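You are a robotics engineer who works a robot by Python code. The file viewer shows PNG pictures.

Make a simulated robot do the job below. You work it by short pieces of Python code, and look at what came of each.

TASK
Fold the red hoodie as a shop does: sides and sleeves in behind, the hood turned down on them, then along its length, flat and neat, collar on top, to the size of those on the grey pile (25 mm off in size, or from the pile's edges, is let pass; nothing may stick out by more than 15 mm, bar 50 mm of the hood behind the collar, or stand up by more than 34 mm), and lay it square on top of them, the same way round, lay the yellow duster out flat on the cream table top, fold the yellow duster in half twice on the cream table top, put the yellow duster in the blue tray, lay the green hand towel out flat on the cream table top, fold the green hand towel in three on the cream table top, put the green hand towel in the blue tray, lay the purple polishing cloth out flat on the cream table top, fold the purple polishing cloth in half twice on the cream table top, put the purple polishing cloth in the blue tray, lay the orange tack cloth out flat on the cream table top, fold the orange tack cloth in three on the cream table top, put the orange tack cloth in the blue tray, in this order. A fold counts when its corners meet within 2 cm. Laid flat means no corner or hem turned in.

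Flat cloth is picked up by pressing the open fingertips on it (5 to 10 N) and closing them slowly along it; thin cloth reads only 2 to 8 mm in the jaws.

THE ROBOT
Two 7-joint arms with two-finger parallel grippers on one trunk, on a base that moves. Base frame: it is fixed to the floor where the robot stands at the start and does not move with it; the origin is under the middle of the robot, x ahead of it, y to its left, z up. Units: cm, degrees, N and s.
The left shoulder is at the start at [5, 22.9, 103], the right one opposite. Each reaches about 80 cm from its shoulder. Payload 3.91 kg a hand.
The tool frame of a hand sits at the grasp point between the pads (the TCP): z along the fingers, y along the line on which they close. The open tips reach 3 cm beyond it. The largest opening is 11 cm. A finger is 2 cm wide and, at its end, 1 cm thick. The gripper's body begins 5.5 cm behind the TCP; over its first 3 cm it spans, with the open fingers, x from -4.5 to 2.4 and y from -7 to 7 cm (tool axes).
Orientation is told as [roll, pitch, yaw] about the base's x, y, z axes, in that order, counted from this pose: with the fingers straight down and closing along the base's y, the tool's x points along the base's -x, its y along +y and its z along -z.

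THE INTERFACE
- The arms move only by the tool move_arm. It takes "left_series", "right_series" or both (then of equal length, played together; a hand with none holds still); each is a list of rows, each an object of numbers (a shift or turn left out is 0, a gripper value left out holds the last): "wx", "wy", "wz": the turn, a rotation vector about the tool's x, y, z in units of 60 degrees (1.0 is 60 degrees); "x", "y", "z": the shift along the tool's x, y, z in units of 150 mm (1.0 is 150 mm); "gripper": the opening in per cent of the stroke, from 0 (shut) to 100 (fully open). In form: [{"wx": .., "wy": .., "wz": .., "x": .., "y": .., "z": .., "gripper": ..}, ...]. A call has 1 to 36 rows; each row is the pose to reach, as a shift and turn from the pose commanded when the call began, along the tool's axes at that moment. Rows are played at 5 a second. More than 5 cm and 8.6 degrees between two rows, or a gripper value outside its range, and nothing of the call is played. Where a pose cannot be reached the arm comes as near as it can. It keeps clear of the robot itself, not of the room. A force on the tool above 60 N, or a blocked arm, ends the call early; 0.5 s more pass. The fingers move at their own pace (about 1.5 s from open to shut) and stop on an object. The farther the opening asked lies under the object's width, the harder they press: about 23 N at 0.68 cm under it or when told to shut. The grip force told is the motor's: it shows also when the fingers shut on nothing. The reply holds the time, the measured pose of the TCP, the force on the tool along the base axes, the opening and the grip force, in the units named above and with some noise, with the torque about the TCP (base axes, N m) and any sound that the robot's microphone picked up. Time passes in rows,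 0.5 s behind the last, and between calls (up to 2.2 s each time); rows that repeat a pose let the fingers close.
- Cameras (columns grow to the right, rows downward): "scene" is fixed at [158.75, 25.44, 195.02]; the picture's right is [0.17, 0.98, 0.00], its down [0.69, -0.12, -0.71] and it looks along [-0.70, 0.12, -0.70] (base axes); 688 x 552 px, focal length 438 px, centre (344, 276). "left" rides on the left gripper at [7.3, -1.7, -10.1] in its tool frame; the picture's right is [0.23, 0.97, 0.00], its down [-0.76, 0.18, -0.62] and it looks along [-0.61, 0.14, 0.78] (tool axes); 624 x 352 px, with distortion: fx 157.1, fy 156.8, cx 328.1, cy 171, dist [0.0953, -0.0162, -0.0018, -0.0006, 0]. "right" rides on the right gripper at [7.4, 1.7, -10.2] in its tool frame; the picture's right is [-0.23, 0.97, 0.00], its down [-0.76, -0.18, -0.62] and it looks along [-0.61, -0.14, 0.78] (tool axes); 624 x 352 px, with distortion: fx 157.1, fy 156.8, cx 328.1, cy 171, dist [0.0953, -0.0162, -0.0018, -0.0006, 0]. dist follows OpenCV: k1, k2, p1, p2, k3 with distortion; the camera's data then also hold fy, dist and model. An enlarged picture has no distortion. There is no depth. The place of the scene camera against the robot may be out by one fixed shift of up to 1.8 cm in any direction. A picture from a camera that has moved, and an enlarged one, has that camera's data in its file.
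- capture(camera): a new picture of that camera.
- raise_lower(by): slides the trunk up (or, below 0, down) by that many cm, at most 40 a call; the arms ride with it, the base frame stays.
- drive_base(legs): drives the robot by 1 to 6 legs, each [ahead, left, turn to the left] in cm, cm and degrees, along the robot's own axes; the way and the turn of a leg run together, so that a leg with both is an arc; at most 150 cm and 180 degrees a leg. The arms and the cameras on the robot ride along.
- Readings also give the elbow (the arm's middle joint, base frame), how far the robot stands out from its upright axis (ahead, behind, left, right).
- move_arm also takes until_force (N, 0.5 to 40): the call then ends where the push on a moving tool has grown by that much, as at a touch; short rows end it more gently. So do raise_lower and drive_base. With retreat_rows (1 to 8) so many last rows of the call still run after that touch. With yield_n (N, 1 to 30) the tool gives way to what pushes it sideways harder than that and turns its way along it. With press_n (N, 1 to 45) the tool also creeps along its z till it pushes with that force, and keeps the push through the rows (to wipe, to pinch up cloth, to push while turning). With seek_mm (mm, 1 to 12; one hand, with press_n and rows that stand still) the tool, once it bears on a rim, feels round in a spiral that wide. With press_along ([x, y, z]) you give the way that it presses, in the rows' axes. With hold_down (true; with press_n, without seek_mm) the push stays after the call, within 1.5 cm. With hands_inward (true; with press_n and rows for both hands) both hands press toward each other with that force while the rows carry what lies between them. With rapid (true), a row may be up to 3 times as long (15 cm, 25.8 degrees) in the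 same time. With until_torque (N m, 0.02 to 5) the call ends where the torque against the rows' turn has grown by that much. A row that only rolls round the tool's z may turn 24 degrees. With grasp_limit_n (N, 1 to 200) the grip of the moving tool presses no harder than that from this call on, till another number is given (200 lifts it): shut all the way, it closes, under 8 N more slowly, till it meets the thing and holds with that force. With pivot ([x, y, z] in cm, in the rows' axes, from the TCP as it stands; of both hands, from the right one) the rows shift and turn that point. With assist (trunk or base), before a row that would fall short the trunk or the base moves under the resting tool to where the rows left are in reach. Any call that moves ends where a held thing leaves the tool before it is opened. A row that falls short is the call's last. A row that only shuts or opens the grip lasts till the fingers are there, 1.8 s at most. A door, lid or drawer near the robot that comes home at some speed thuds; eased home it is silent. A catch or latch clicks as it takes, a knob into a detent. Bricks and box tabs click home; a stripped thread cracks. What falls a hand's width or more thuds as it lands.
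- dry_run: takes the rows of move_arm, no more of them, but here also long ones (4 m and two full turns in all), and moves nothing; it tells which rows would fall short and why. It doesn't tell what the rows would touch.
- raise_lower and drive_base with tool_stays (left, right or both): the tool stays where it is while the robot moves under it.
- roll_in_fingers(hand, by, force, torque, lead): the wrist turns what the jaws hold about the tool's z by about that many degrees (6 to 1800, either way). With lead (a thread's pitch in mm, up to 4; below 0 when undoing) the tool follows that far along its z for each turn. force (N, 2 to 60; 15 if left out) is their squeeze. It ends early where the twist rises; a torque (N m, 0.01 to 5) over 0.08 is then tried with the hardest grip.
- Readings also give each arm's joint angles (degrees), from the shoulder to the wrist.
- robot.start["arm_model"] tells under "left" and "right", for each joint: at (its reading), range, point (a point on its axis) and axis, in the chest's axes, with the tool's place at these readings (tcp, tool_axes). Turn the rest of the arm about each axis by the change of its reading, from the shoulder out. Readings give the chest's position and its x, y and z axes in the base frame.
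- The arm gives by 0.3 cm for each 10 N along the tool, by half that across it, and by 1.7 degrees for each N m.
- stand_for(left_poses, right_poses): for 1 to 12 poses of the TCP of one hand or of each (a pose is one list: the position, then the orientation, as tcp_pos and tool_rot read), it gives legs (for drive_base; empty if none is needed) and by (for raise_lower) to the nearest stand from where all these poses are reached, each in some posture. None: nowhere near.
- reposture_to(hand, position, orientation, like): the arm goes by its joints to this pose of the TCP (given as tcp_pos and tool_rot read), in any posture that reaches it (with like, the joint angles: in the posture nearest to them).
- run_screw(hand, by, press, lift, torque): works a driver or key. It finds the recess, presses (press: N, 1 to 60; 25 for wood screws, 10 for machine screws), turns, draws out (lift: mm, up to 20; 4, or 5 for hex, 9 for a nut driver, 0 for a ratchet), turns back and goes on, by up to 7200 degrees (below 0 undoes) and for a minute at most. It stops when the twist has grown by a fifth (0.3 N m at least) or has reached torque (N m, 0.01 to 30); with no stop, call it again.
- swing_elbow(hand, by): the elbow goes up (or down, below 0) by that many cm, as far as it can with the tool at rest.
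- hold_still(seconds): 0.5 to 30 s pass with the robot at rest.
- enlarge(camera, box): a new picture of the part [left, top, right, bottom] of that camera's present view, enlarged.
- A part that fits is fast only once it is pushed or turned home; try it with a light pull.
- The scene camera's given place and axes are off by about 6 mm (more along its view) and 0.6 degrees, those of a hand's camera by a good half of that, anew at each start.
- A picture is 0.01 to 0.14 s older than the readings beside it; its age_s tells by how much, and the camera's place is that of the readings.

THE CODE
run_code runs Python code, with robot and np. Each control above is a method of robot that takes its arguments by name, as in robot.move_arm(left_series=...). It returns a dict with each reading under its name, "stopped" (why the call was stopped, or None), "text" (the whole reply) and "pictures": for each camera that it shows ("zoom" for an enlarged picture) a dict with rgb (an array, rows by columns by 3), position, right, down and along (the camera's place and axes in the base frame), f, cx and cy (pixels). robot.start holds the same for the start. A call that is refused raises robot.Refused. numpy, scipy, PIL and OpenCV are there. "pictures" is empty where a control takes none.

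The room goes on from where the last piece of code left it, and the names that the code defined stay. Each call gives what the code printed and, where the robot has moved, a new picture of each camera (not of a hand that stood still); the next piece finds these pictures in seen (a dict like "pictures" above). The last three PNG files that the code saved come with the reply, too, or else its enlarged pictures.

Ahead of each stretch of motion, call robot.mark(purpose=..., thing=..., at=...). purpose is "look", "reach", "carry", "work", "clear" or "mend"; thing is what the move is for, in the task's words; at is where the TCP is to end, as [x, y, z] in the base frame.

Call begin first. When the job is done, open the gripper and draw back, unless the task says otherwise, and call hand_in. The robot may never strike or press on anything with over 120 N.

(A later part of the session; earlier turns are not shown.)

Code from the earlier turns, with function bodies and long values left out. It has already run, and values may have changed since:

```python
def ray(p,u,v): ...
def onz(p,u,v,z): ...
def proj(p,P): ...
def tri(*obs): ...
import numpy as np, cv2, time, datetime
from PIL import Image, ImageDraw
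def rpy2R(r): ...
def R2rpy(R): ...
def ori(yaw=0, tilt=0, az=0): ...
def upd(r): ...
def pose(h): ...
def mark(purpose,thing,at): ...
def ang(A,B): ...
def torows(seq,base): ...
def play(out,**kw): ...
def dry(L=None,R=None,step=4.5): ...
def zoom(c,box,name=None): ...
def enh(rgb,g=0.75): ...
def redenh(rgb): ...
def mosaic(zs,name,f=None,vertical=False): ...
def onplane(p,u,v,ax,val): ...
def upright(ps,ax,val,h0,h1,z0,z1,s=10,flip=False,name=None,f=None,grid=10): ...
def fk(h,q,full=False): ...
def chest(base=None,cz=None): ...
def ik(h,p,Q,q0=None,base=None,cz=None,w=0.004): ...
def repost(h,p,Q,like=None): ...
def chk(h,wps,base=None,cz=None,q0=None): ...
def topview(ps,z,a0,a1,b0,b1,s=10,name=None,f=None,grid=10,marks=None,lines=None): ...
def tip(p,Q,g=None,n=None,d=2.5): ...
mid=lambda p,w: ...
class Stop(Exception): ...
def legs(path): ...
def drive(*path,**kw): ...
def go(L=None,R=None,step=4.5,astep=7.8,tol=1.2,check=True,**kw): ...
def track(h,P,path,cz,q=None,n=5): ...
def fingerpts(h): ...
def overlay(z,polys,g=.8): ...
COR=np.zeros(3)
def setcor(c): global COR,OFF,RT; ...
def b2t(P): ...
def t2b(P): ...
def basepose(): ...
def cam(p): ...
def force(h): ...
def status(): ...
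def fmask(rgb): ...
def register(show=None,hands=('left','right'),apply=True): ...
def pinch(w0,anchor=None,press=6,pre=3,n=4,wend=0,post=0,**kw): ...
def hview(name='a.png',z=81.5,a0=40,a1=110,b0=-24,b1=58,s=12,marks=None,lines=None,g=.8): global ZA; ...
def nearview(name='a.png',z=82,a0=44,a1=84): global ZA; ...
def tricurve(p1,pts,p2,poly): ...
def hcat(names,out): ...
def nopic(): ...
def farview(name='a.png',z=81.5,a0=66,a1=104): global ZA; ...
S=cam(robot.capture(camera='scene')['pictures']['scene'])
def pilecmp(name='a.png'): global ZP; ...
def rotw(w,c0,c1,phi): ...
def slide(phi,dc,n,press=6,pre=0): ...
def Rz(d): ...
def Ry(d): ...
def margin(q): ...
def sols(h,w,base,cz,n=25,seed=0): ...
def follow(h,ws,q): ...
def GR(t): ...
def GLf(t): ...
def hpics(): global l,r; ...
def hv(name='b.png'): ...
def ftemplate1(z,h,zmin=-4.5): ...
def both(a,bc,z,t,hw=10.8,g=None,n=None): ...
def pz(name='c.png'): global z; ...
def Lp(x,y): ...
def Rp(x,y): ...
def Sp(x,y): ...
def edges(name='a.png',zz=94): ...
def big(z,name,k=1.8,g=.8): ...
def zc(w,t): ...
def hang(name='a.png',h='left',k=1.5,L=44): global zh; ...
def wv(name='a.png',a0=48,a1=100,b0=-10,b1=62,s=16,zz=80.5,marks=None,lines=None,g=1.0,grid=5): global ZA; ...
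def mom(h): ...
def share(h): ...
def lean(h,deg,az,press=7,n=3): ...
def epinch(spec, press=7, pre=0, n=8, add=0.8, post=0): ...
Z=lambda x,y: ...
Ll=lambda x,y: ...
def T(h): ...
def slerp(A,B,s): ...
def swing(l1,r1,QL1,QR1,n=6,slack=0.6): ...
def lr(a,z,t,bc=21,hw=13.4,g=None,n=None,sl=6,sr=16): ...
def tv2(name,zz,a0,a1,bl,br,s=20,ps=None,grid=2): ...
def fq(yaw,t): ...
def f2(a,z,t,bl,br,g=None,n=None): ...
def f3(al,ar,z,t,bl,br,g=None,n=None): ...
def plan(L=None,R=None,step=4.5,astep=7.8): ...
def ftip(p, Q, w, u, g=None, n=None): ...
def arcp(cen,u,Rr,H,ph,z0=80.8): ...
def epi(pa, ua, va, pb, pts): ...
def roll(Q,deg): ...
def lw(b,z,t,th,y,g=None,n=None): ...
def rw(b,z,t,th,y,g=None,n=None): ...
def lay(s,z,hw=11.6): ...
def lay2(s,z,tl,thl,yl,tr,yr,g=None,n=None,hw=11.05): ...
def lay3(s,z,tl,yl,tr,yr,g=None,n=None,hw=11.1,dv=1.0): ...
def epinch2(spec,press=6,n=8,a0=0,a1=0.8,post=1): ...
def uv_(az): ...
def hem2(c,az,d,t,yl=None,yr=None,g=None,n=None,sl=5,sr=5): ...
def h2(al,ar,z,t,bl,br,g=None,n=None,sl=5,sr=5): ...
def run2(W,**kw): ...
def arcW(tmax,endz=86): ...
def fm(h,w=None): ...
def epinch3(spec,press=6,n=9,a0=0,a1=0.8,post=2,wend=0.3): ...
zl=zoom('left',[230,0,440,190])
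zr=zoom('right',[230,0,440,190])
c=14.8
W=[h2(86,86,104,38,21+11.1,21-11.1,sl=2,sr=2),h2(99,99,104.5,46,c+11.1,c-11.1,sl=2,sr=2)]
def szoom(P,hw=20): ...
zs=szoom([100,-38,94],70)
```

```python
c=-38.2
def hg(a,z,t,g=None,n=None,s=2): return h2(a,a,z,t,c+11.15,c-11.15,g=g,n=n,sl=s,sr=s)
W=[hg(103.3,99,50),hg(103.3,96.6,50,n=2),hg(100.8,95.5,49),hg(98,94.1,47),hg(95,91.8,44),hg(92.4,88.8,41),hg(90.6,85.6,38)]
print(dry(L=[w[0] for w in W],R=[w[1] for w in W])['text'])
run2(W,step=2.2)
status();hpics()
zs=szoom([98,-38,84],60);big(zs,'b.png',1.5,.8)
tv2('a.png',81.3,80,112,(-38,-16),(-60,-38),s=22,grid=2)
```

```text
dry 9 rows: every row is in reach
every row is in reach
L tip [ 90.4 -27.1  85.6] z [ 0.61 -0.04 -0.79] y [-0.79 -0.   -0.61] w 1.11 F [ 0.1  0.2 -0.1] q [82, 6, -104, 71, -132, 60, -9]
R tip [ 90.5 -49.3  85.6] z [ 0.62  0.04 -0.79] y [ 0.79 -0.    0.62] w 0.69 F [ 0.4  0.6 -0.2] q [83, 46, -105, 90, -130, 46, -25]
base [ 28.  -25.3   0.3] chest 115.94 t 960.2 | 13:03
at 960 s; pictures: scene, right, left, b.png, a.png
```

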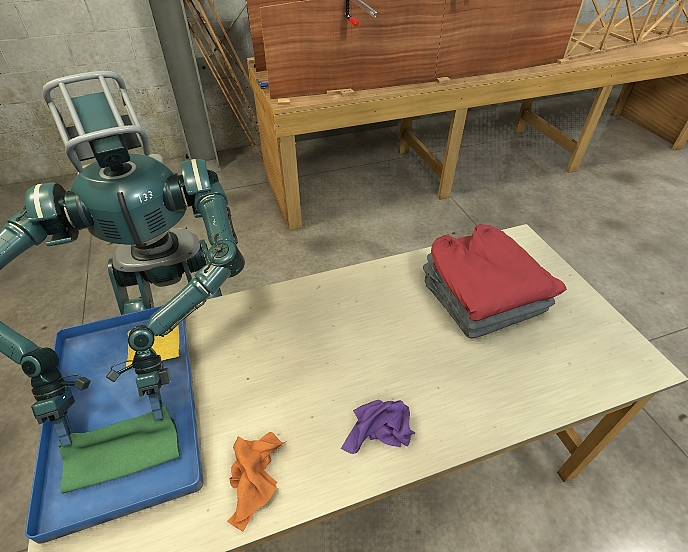

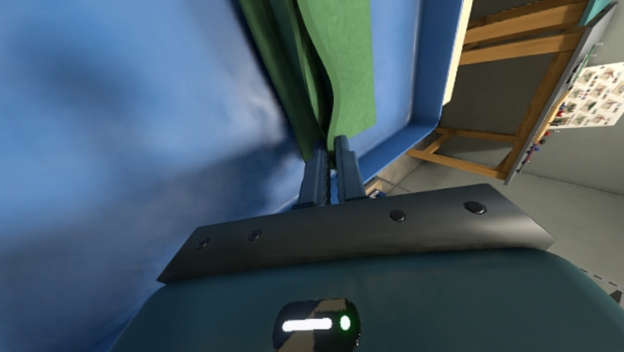

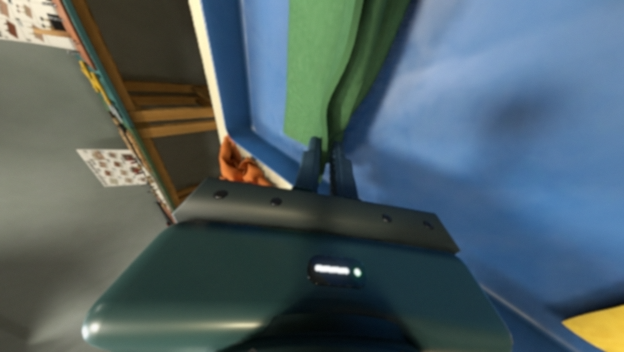

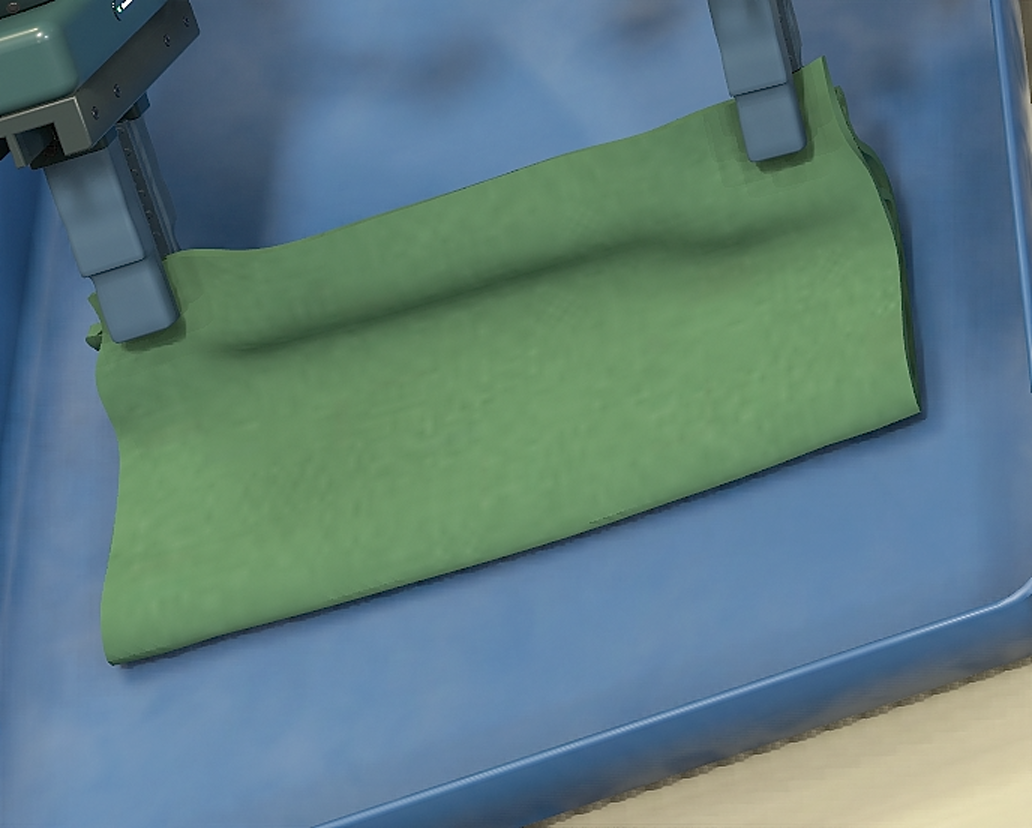

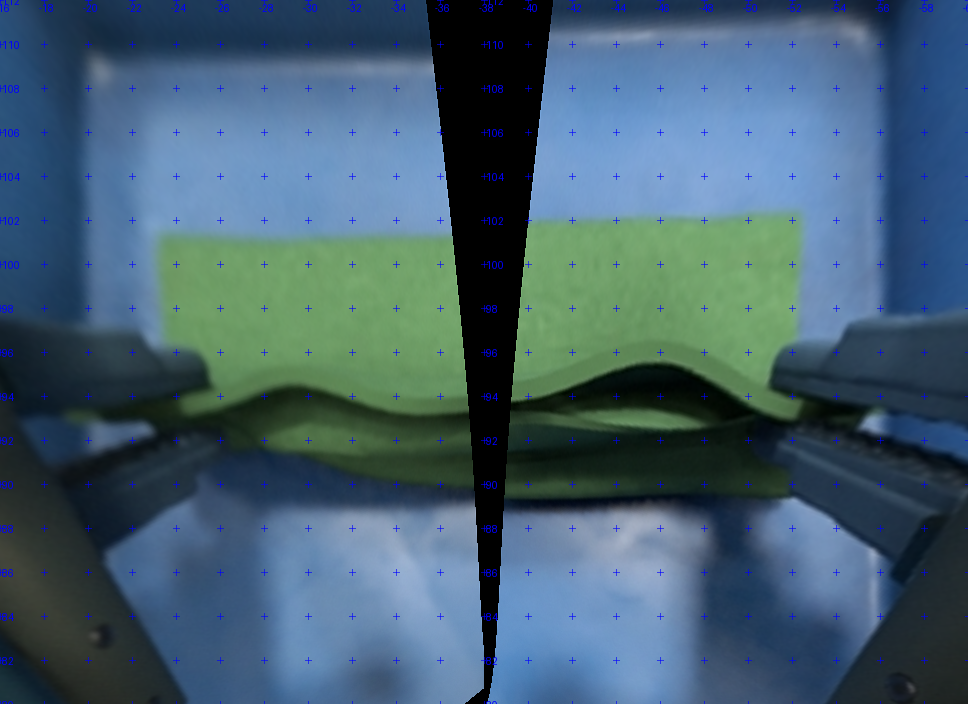

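```python
def hg(a,z,t,g=None,n=None,s=2): return h2(a,a,z,t,c+11.25,c-11.25,g=g,n=n,sl=s,sr=s)
run2([hg(88.6,84.4,38),hg(87.0,82.6,38,n=2)],step=2)
hpics();status()
tv2('a.png',81.3,80,112,(-38,-16),(-60,-38),s=22,grid=2)
zs=szoom([95,-38,82],60);big(zs,'b.png',1.5,.8)
```

```text
L tip [ 87.2 -27.   82.4] z [ 0.62 -0.04 -0.79] y [-0.79 -0.   -0.62] w 1.12 F [ 0.2 -0.8  2.4] q [79, 8, -106, 77, -138, 62, -2]
R tip [ 86.9 -49.6  82.7] z [ 0.61  0.03 -0.79] y [0.79 0.   0.61] w 0.69 F [0.2 0.5 0.7] q [79, 49, -105, 96, -138, 47, -19]
base [ 28.  -25.3   0.3] chest 115.95 t 961.5 | 13:03
at 961 s; pictures: scene, right, left, a.png, b.png
```

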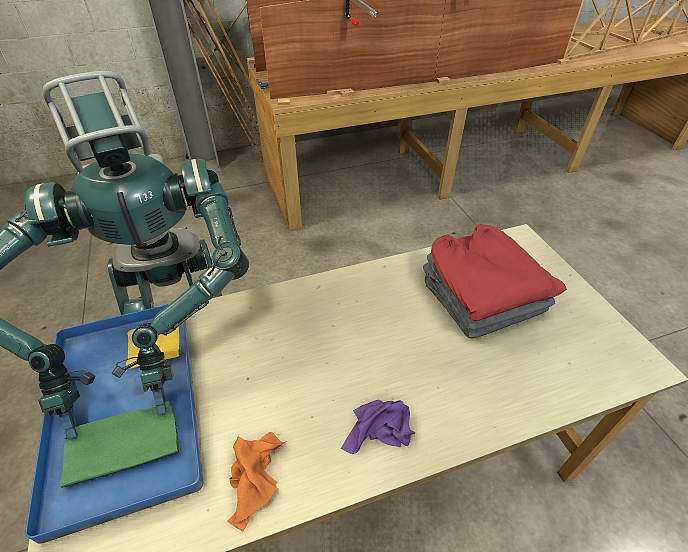

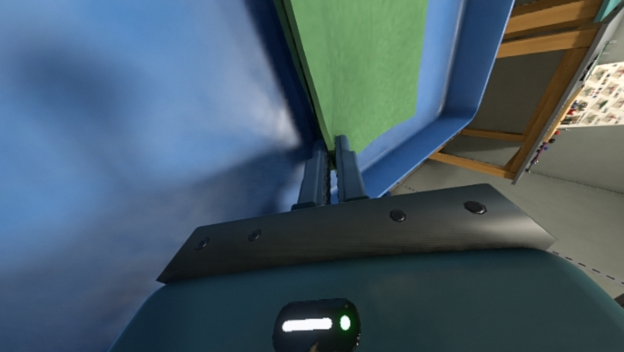

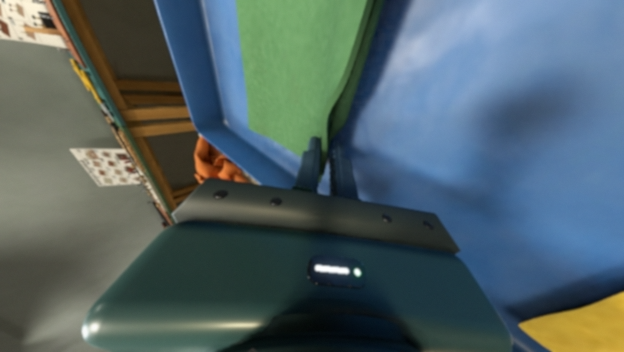

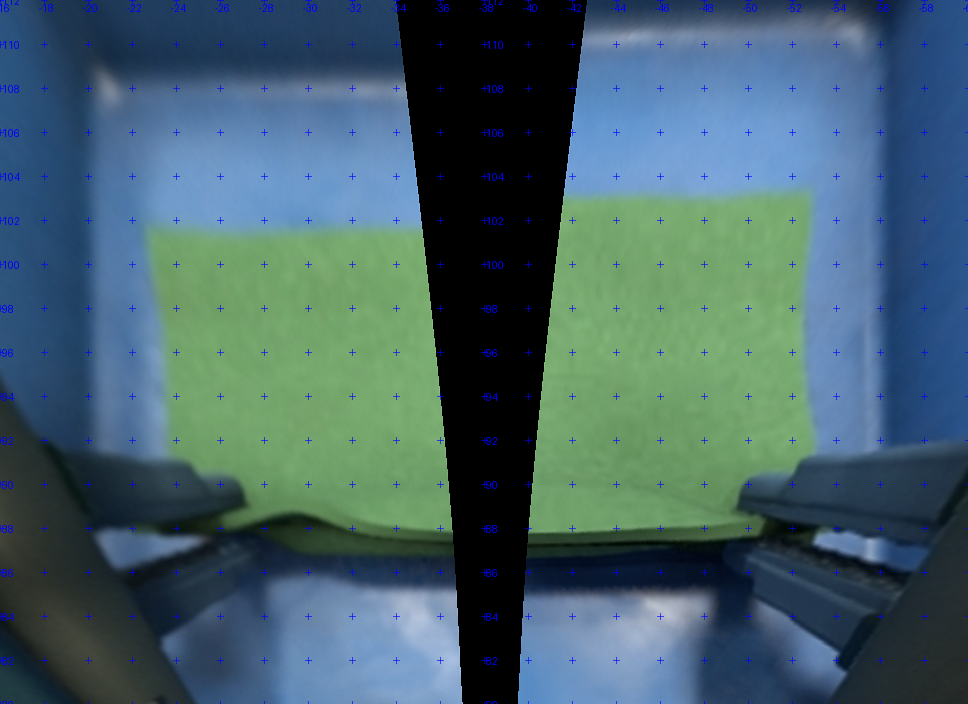

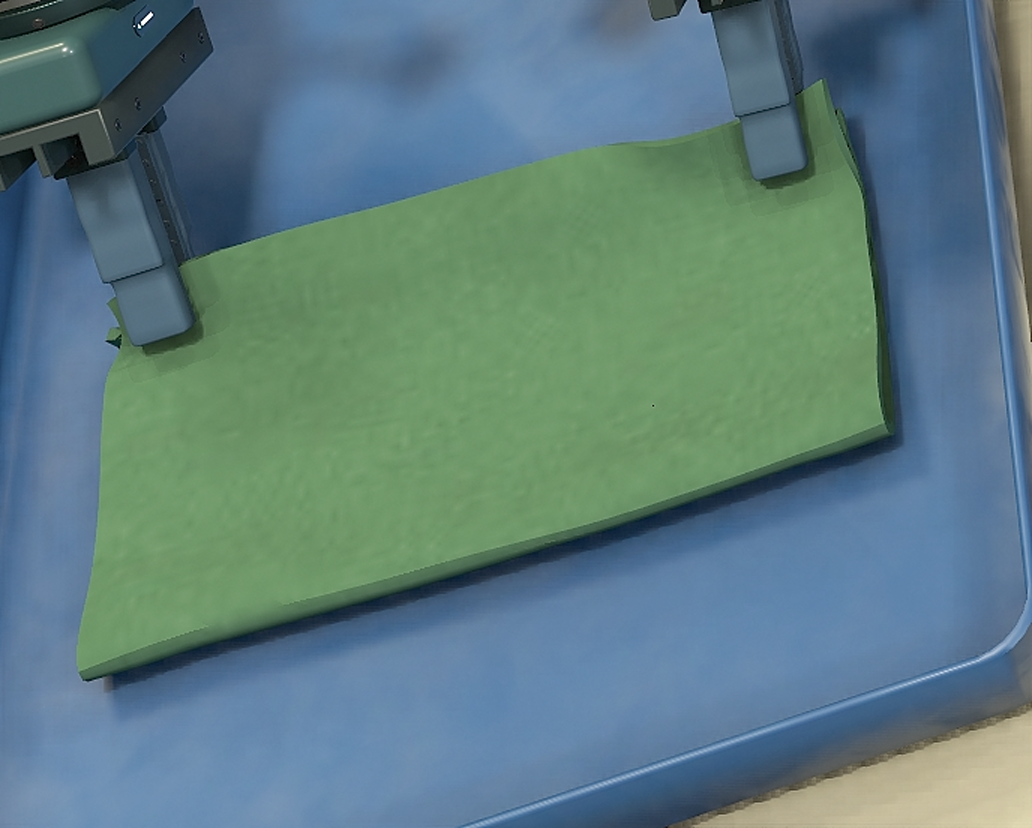

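```python
mark('clear','green hand towel',[78,-36,97])
run2([hg(87.0,83.05,38,g=2.4,n=3),hg(85.3,82.95,35,g=2.4,n=2),hg(83.3,82.9,32,g=2.4,n=2),hg(81,86,32,g=2.6),hg(80,95,32,g=3)],step=3.2)
hpics();status()
tv2('a.png',81.6,80,112,(-38,-16),(-60,-38),s=22,grid=2)
zs=szoom([95,-38,82],60);big(zs,'b.png',1.5,.8)
```

```text
L tip [ 79.8 -27.1  95.2] z [ 0.53 -0.03 -0.85] y [-0.85 -0.   -0.53] w 3.0 F [ 0.9  0.8 -0.6] q [92, 14, -97, 98, -121, 79, -1]
R tip [ 80.  -49.4  95.1] z [ 0.53  0.04 -0.84] y [ 0.85 -0.    0.53] w 2.99 F [-0.3  0.1 -0.1] q [94, 60, -101, 117, -119, 65, -25]
base [ 28.  -25.3   0.3] chest 115.94 t 964.4 | 13:04
at 964 s; pictures: scene, right, left, a.png, b.png
```

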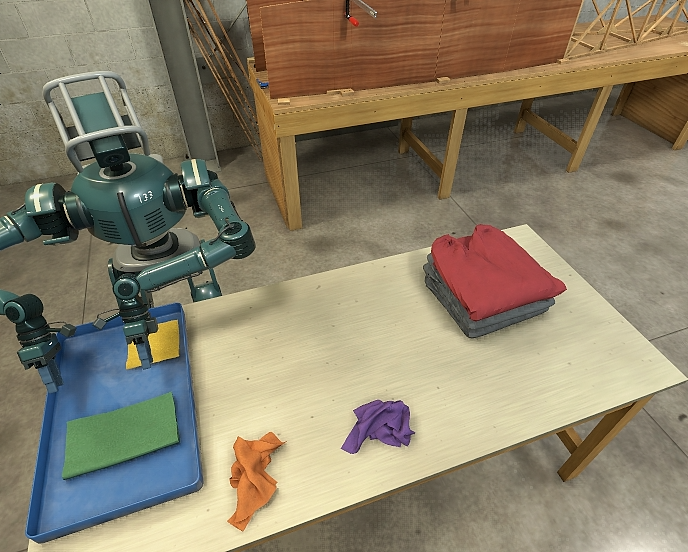

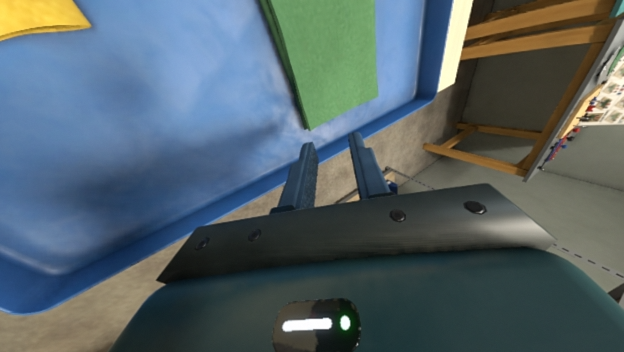

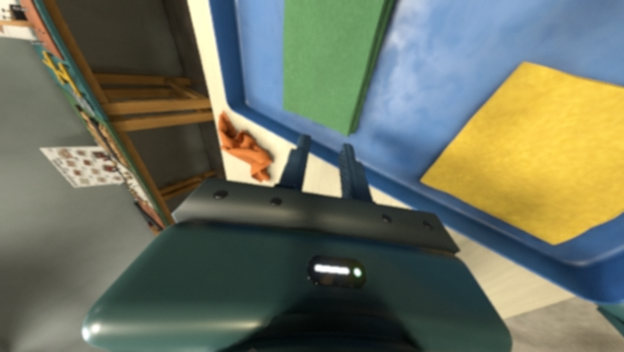

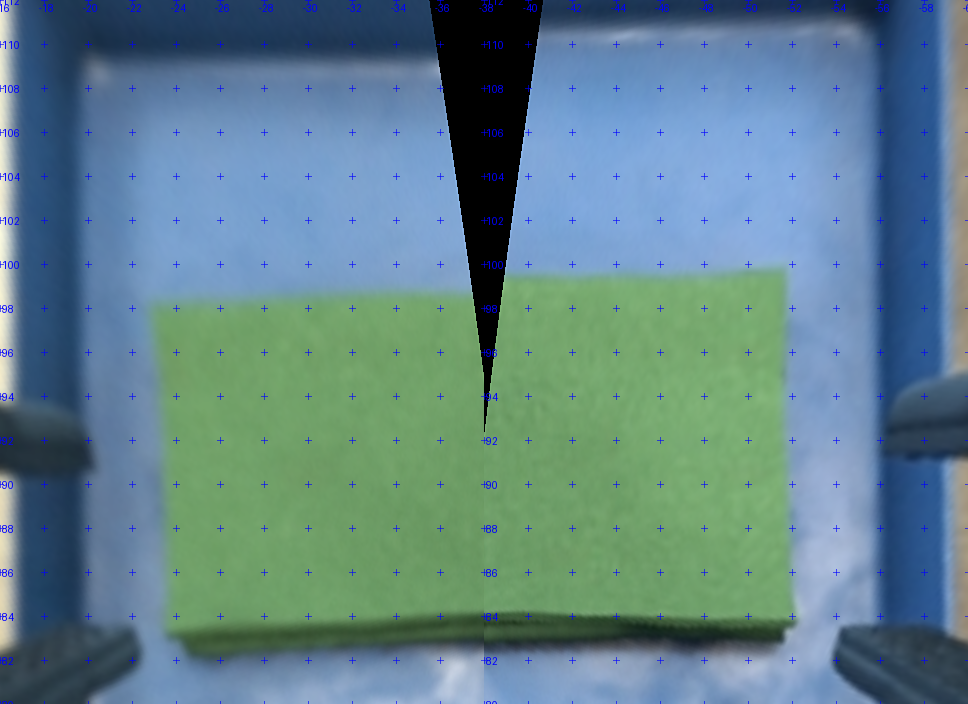

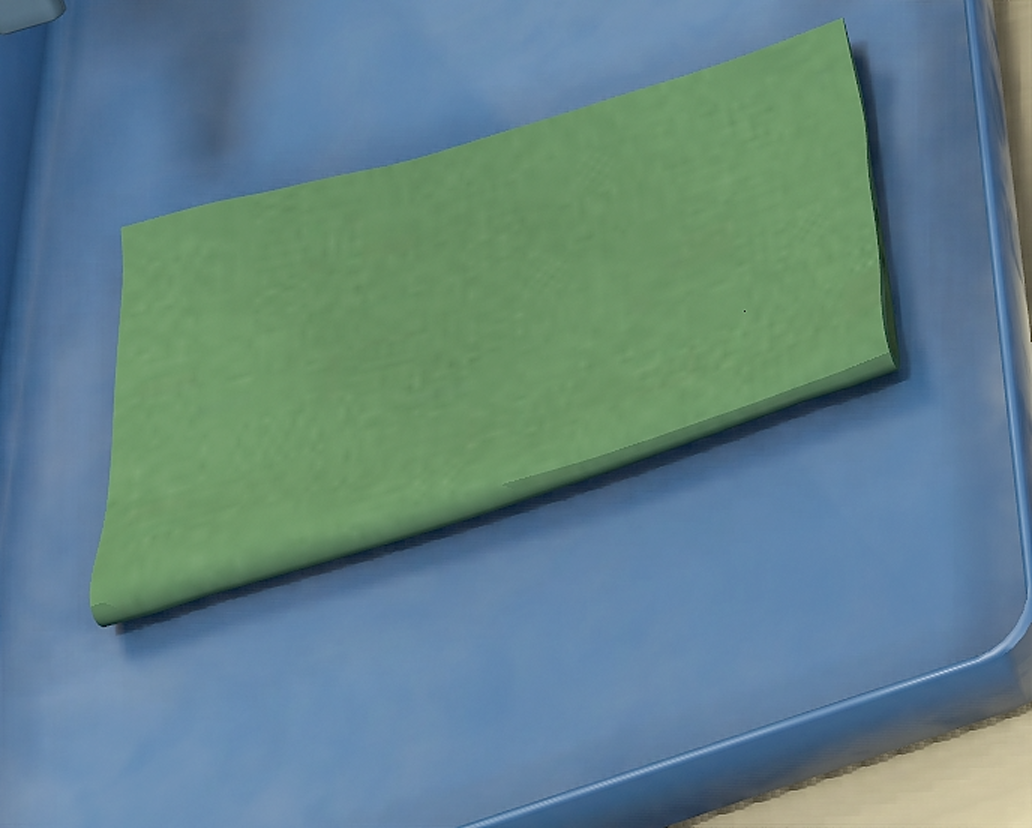

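```python
zl=zoom('left',[270,0,420,150]);zr=zoom('right',[240,0,390,150])
Image.fromarray(np.hstack([cv2.resize(enh(zl['rgb'],.7),None,fx=1.6,fy=1.6),cv2.resize(enh(zr['rgb'],.7),None,fx=1.6,fy=1.6)])).save('a.png')
zp=szoom([110,27,82],34);big(zp,'b.png',1.7,.65)
wv('c.png',98,122,12,42,s=34,zz=80.8,g=.65,grid=2)
```

```text
at 964 s; pictures: a.png, b.png, c.png
```

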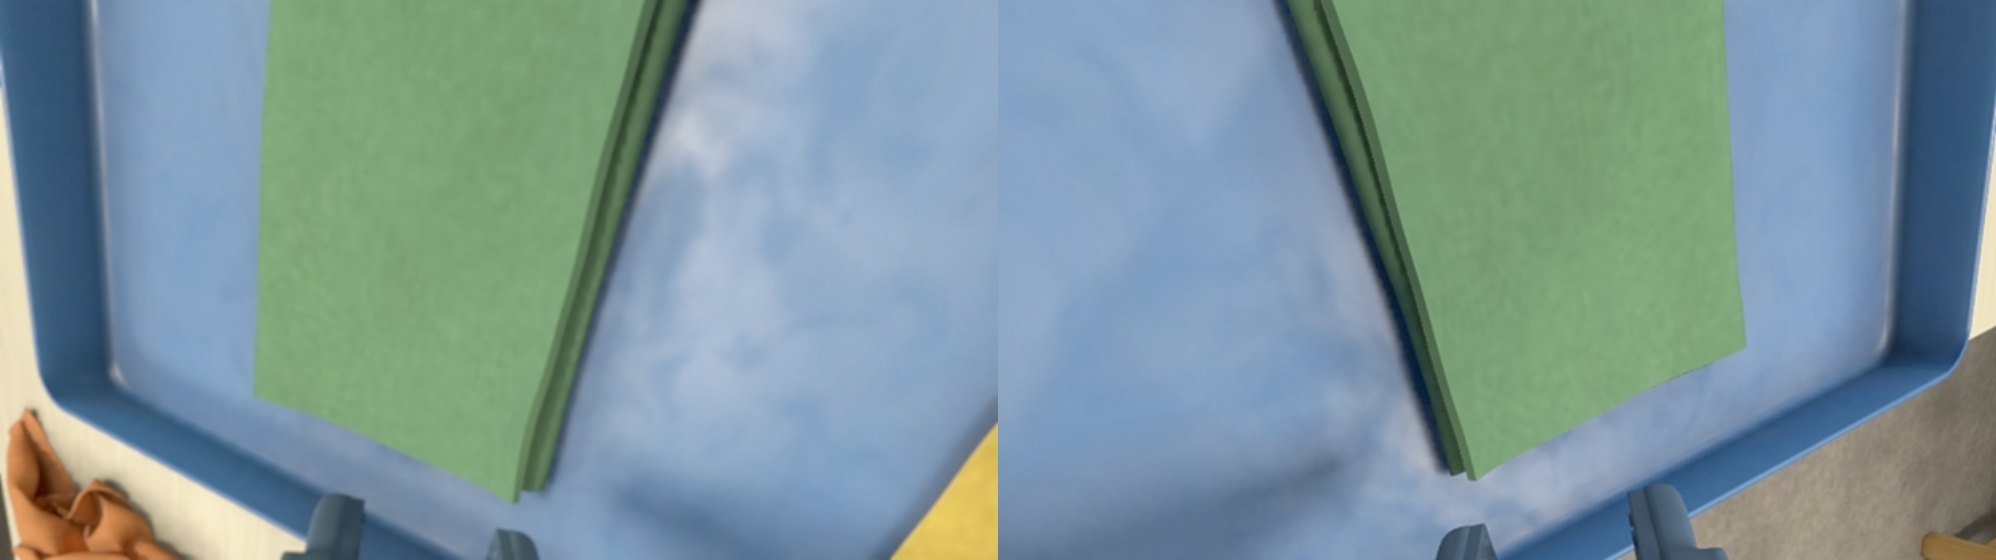

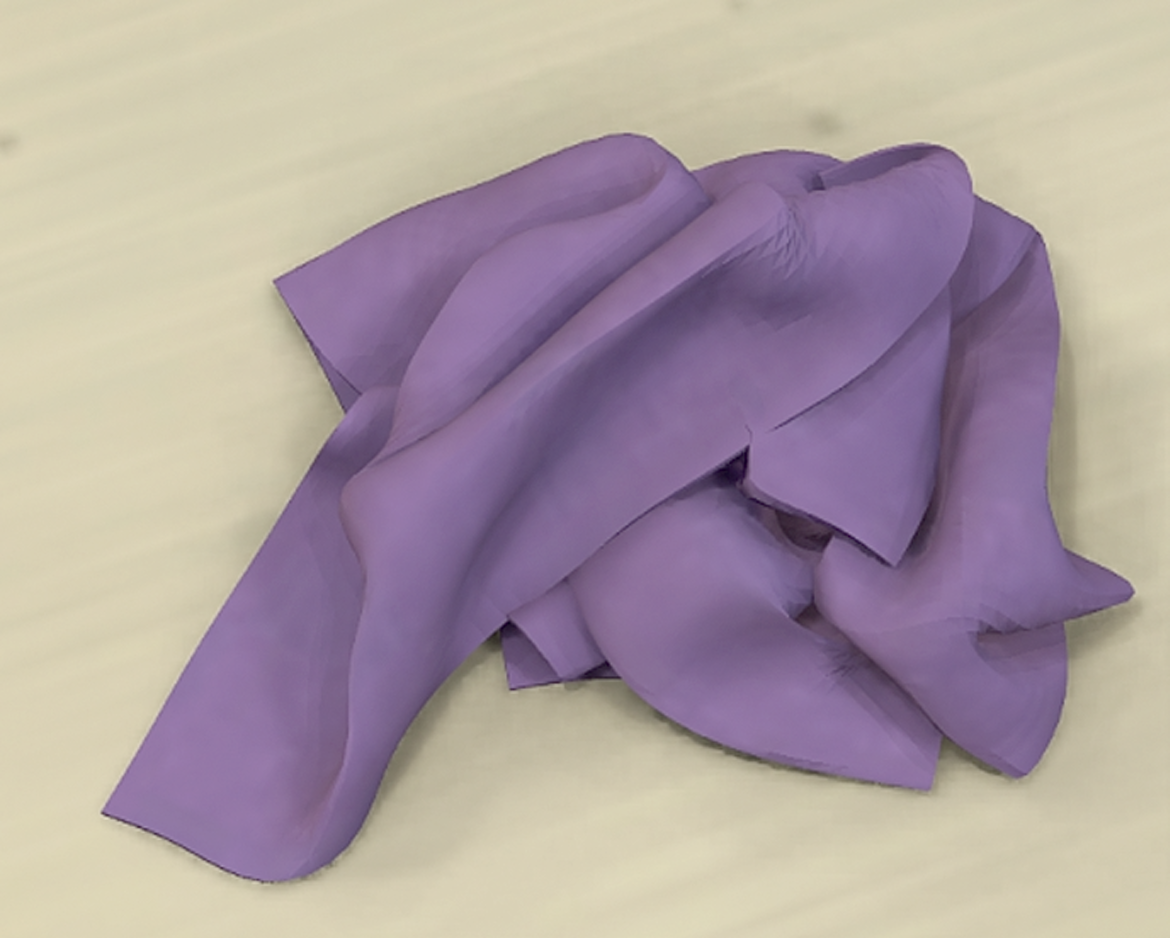

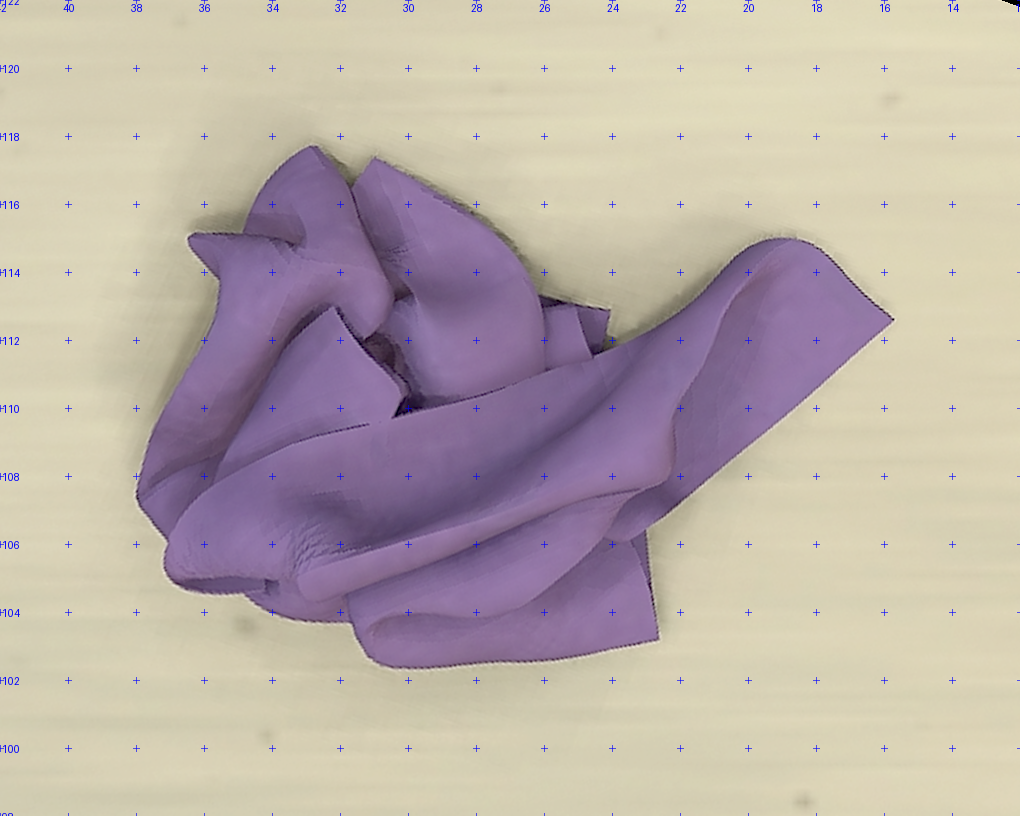

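```python
mark('reach','purple polishing cloth',[104,29,86])
drive([28.1,12,0])
status();print(register());status()
Wl=[tip((92,24,95),ori(140,45,0),5),tip((106,29,88.5),ori(180,55,0),5)]
chk('left',Wl+[tip((106.5,29,81.5),ori(180,55,0)),tip((74,22,81.5),ori(180,40,0))])
```

```text
L tip [79.7  9.5 95.1] z [ 0.53 -0.03 -0.85] y [-0.85 -0.   -0.53] w 3.0 F [1.6 1.  0.2] q [92, 14, -97, 98, -121, 79, -1]
R tip [ 79.8 -12.8  95.1] z [ 0.54  0.04 -0.84] y [ 0.84 -0.    0.54] w 2.99 F [-0.1  0.2  0. ] q [94, 60, -101, 117, -119, 65, -25]
base [27.7 11.1  0.6] chest 115.99 t 968.1 | 13:06
left score 0.8 shift [-0.21 -0.34]
right score 0.86 shift [-0.46 -0.64]
COR [-0.39 -1.26  0.86]
None
L tip [79.4  9.  95.1] z [ 0.53 -0.04 -0.85] y [-0.85  0.   -0.53] w 3.0 F [1.6 1.  0.2] q [92, 14, -97, 98, -121, 79, -1]
R tip [ 79.3 -13.3  95.1] z [ 0.54  0.03 -0.84] y [ 0.84 -0.01  0.54] w 2.99 F [-0.1  0.2  0. ] q [94, 60, -101, 117, -119, 65, -25]
base [27.4 10.9  0.2] chest 115.99 t 968.1 | 13:06
l [90. 24. 97.] [  82   32  -90   91 -138   66   29] err 0.0 elbow [ 60.  49. 112.]
l [104.  29.  90.] [  71   16  -80   44 -146   35   51] err 0.0 elbow [ 61.  41. 107.]
l [104.  29.  83.] [  67    5  -80   21 -143   21   45] err 0.0 elbow [ 61.  35. 104.]
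l [72. 22. 83.] [  63   37  -96  118 -161   79   91] err 0.0 elbow [ 55.  51. 104.]
at 968 s; pictures: scene, right, left, 1355_zoom.png, 1356_zoom.png
```

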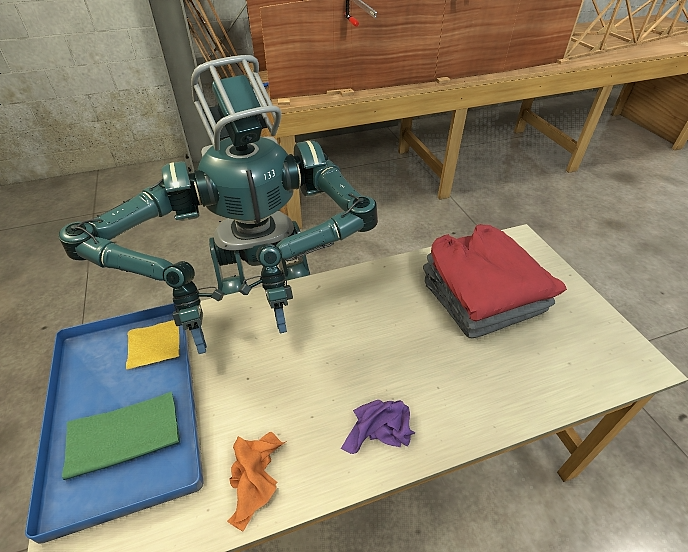

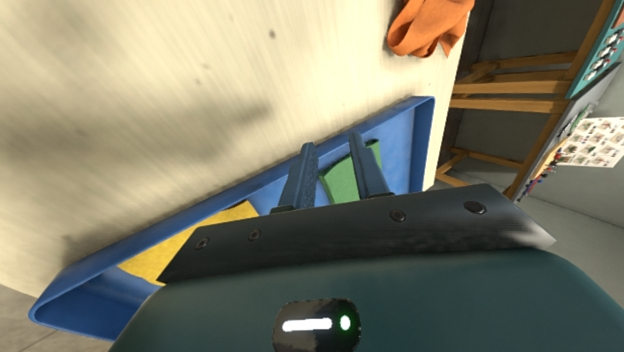

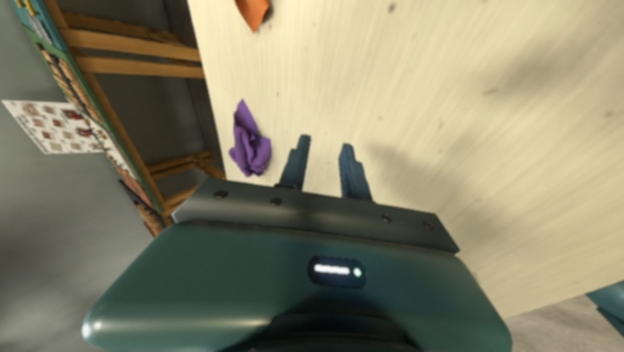

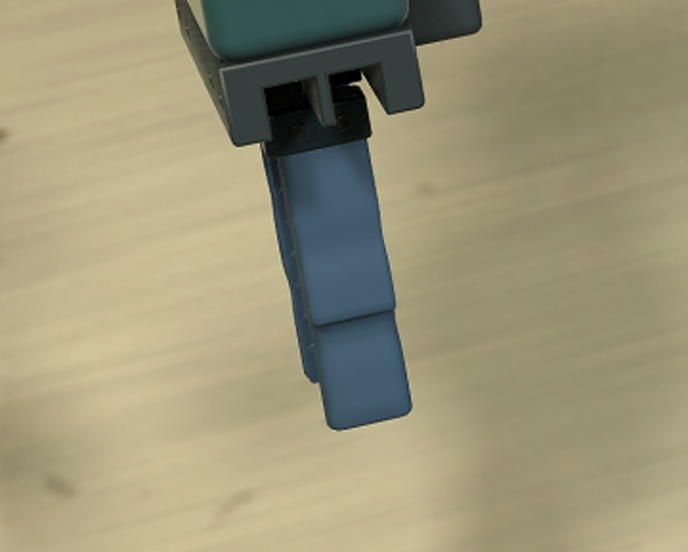

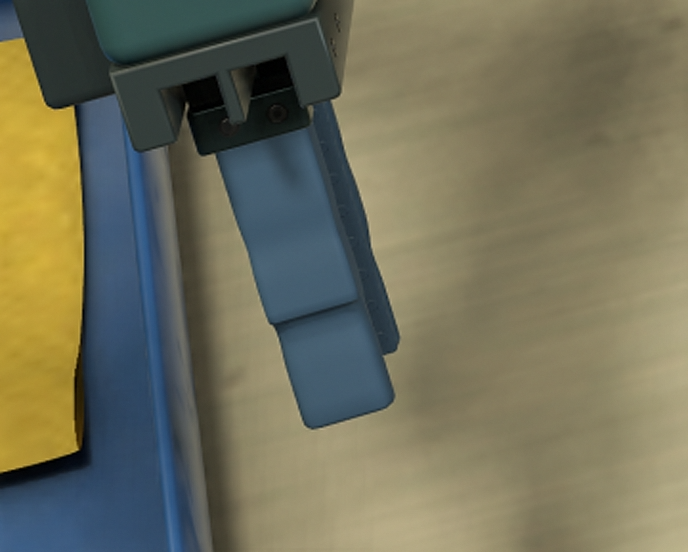

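```python
Wl=[tip((92,22,95),ori(135,44,0),5),tip((105.8,29,87.5),ori(180,56,0),5)]
print(dry(L=Wl+[tip((105.8,29,81.3),ori(180,56,0))])['text'])
go(L=Wl)
status();hpics()
zl=zoom('left',[200,20,460,200]);big(zl,'a.png',1.8,.65)
zp=szoom([110,27,82],34);big(zp,'b.png',1.5,.65)
```

```text
dry 14 rows: every row is in reach
every row is in reach
L tip [105.9  29.4  87.4] z [ 0.83 -0.   -0.56] y [-0. -1.  0.] w 5.03 F [0.  0.9 0.5] q [69, 16, -78, 42, -149, 34, 51]
R tip [ 79.4 -13.3  95.1] z [ 0.54  0.03 -0.84] y [ 0.84 -0.01  0.54] w 2.99 F [-0.8 -0.3  0. ] q [94, 60, -101, 117, -119, 65, -25]
base [27.4 10.9  0.2] chest 115.99 t 971.0 | 13:06
at 971 s; pictures: scene, left, a.png, b.png
```

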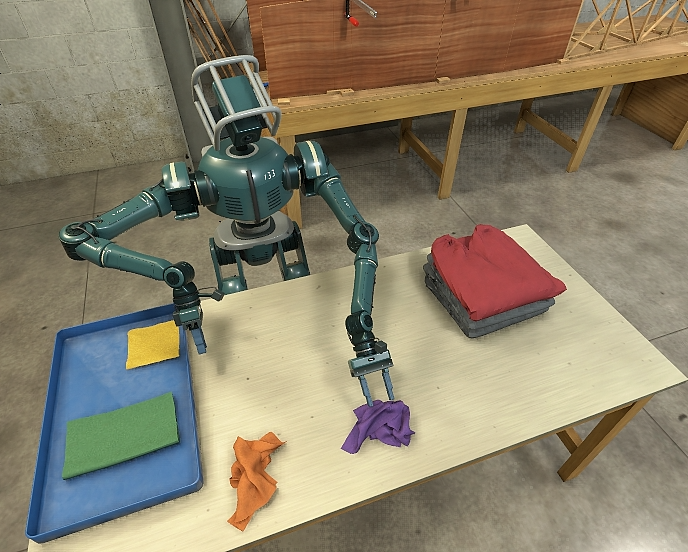

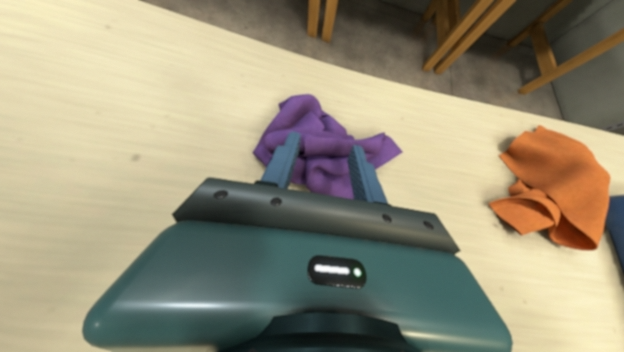

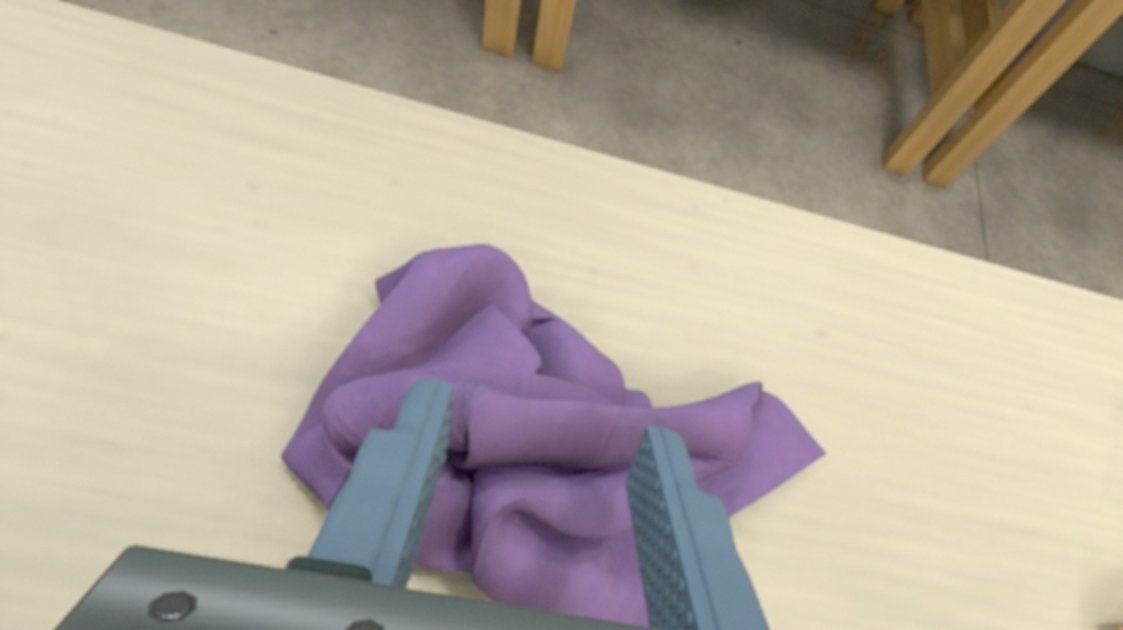

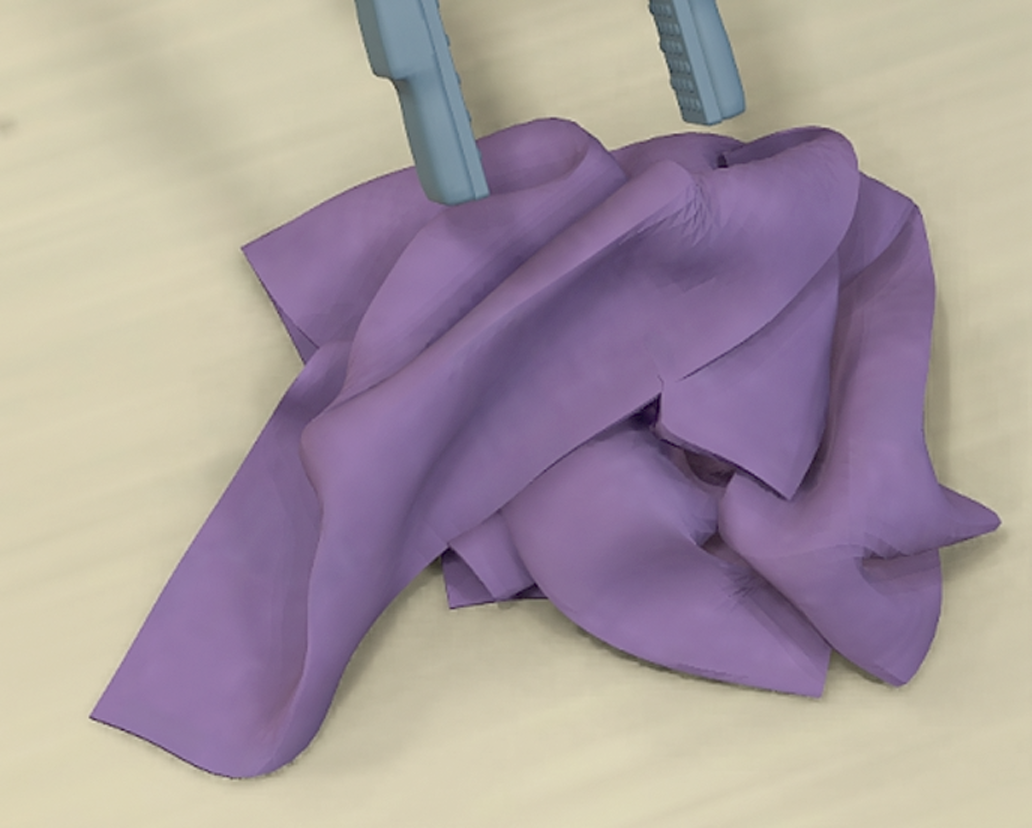

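```python
go(L=[tip((106,29.3,83.5),ori(180,56,0))],step=3)
rr=go(L=[tip((106,29.3,80.7),ori(180,56,0))],step=1,until_force=3)
print(rr['stopped']);status()
zp=szoom([110,27,82],34);big(zp,'b.png',1.5,.65)
```

```text
STOPPED: stopped in row 3 (left hand): the force on the tool changed by as much as was asked; the commanded pose now lies on the row's line, as far along as the tool got
stopped in row 3 (left hand): the force on the tool changed by as much as was asked; the commanded pose now lies on the row's line, as far along as the tool got
L tip [106.   29.1  81.7] z [ 0.83  0.01 -0.56] y [ 0.01 -1.    0.  ] w 5.03 F [-0.5  0.4  2.8] q [65, 9, -78, 28, -153, 24, 53]
R tip [ 79.4 -13.3  95.1] z [ 0.54  0.03 -0.84] y [ 0.84 -0.01  0.54] w 2.99 F [ 0.7 -0.6  0.1] q [94, 60, -101, 117, -119, 65, -25]
base [27.4 10.9  0.2] chest 115.98 t 973.6 | 13:06
at 974 s; pictures: scene, left, b.png
```

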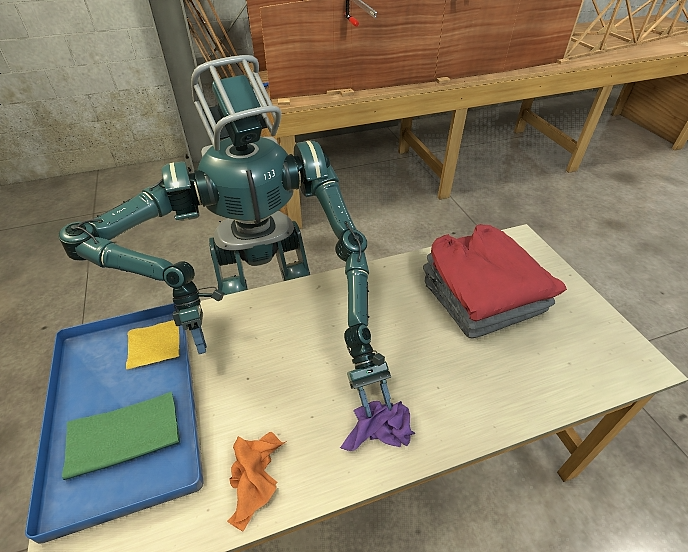

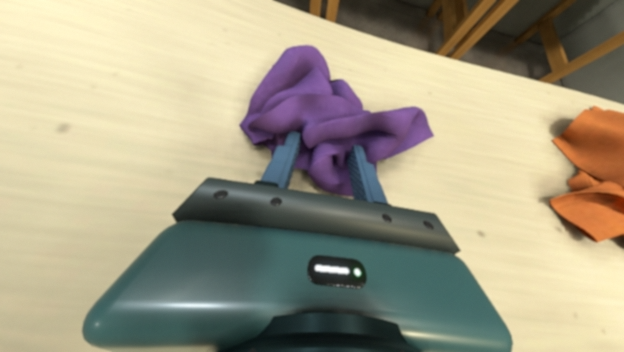

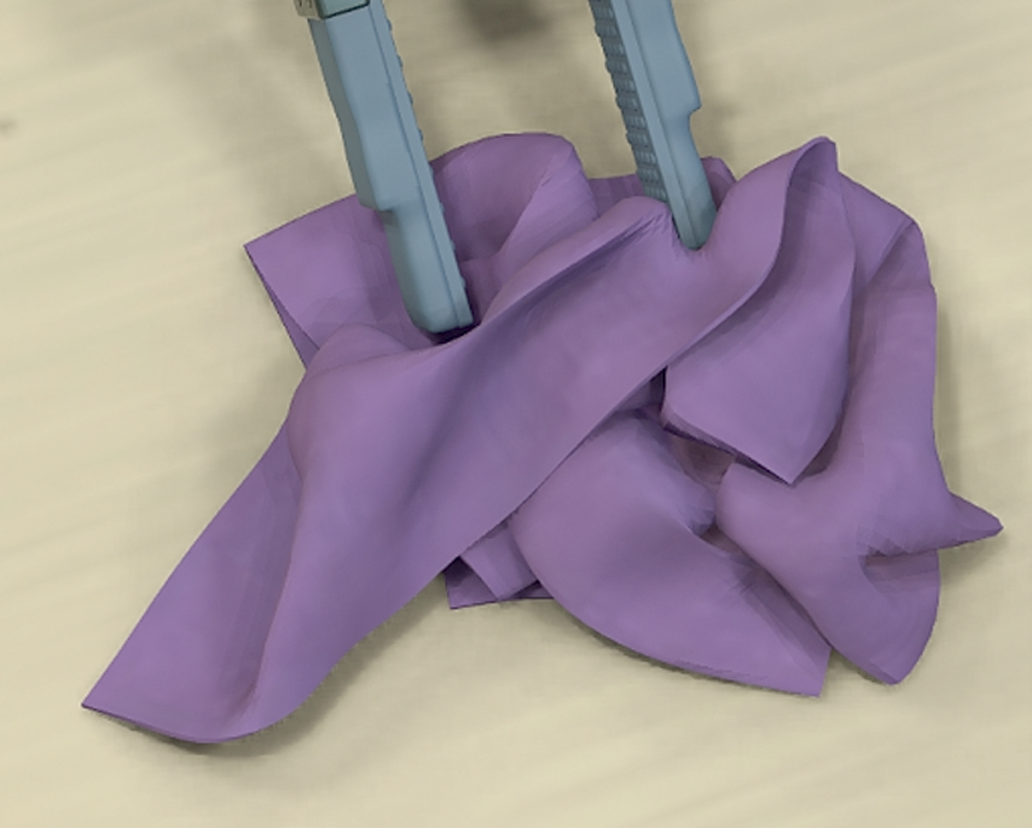

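```python
mark('carry','purple polishing cloth',[71,25,83.5])
Q=pose('left')[1]
rr=go(L=[tip((90,27.5,81.7),ori(180,52,0)),tip((73,25,81.65),ori(180,38,0))],step=2.2,press_n=3,press_along=[float(x) for x in Q.T@np.array([0,0,-1.])])
status()
wv('c.png',62,100,4,44,s=24,zz=80.6,g=.65,grid=2)
```

```text
L tip [72.9 25.2 81.6] z [ 0.61 -0.   -0.79] y [-0. -1. -0.] w 5.03 F [-0.2  0.3  0.9] q [68, 43, -101, 121, -158, 75, 92]
R tip [ 79.4 -13.3  95.1] z [ 0.54  0.03 -0.84] y [ 0.84 -0.01  0.54] w 2.99 F [-0.7  0.7  1.2] q [94, 60, -101, 117, -119, 65, -25]
base [27.4 10.9  0.2] chest 115.99 t 977.4 | 13:07
at 978 s; pictures: scene, left, c.png
```

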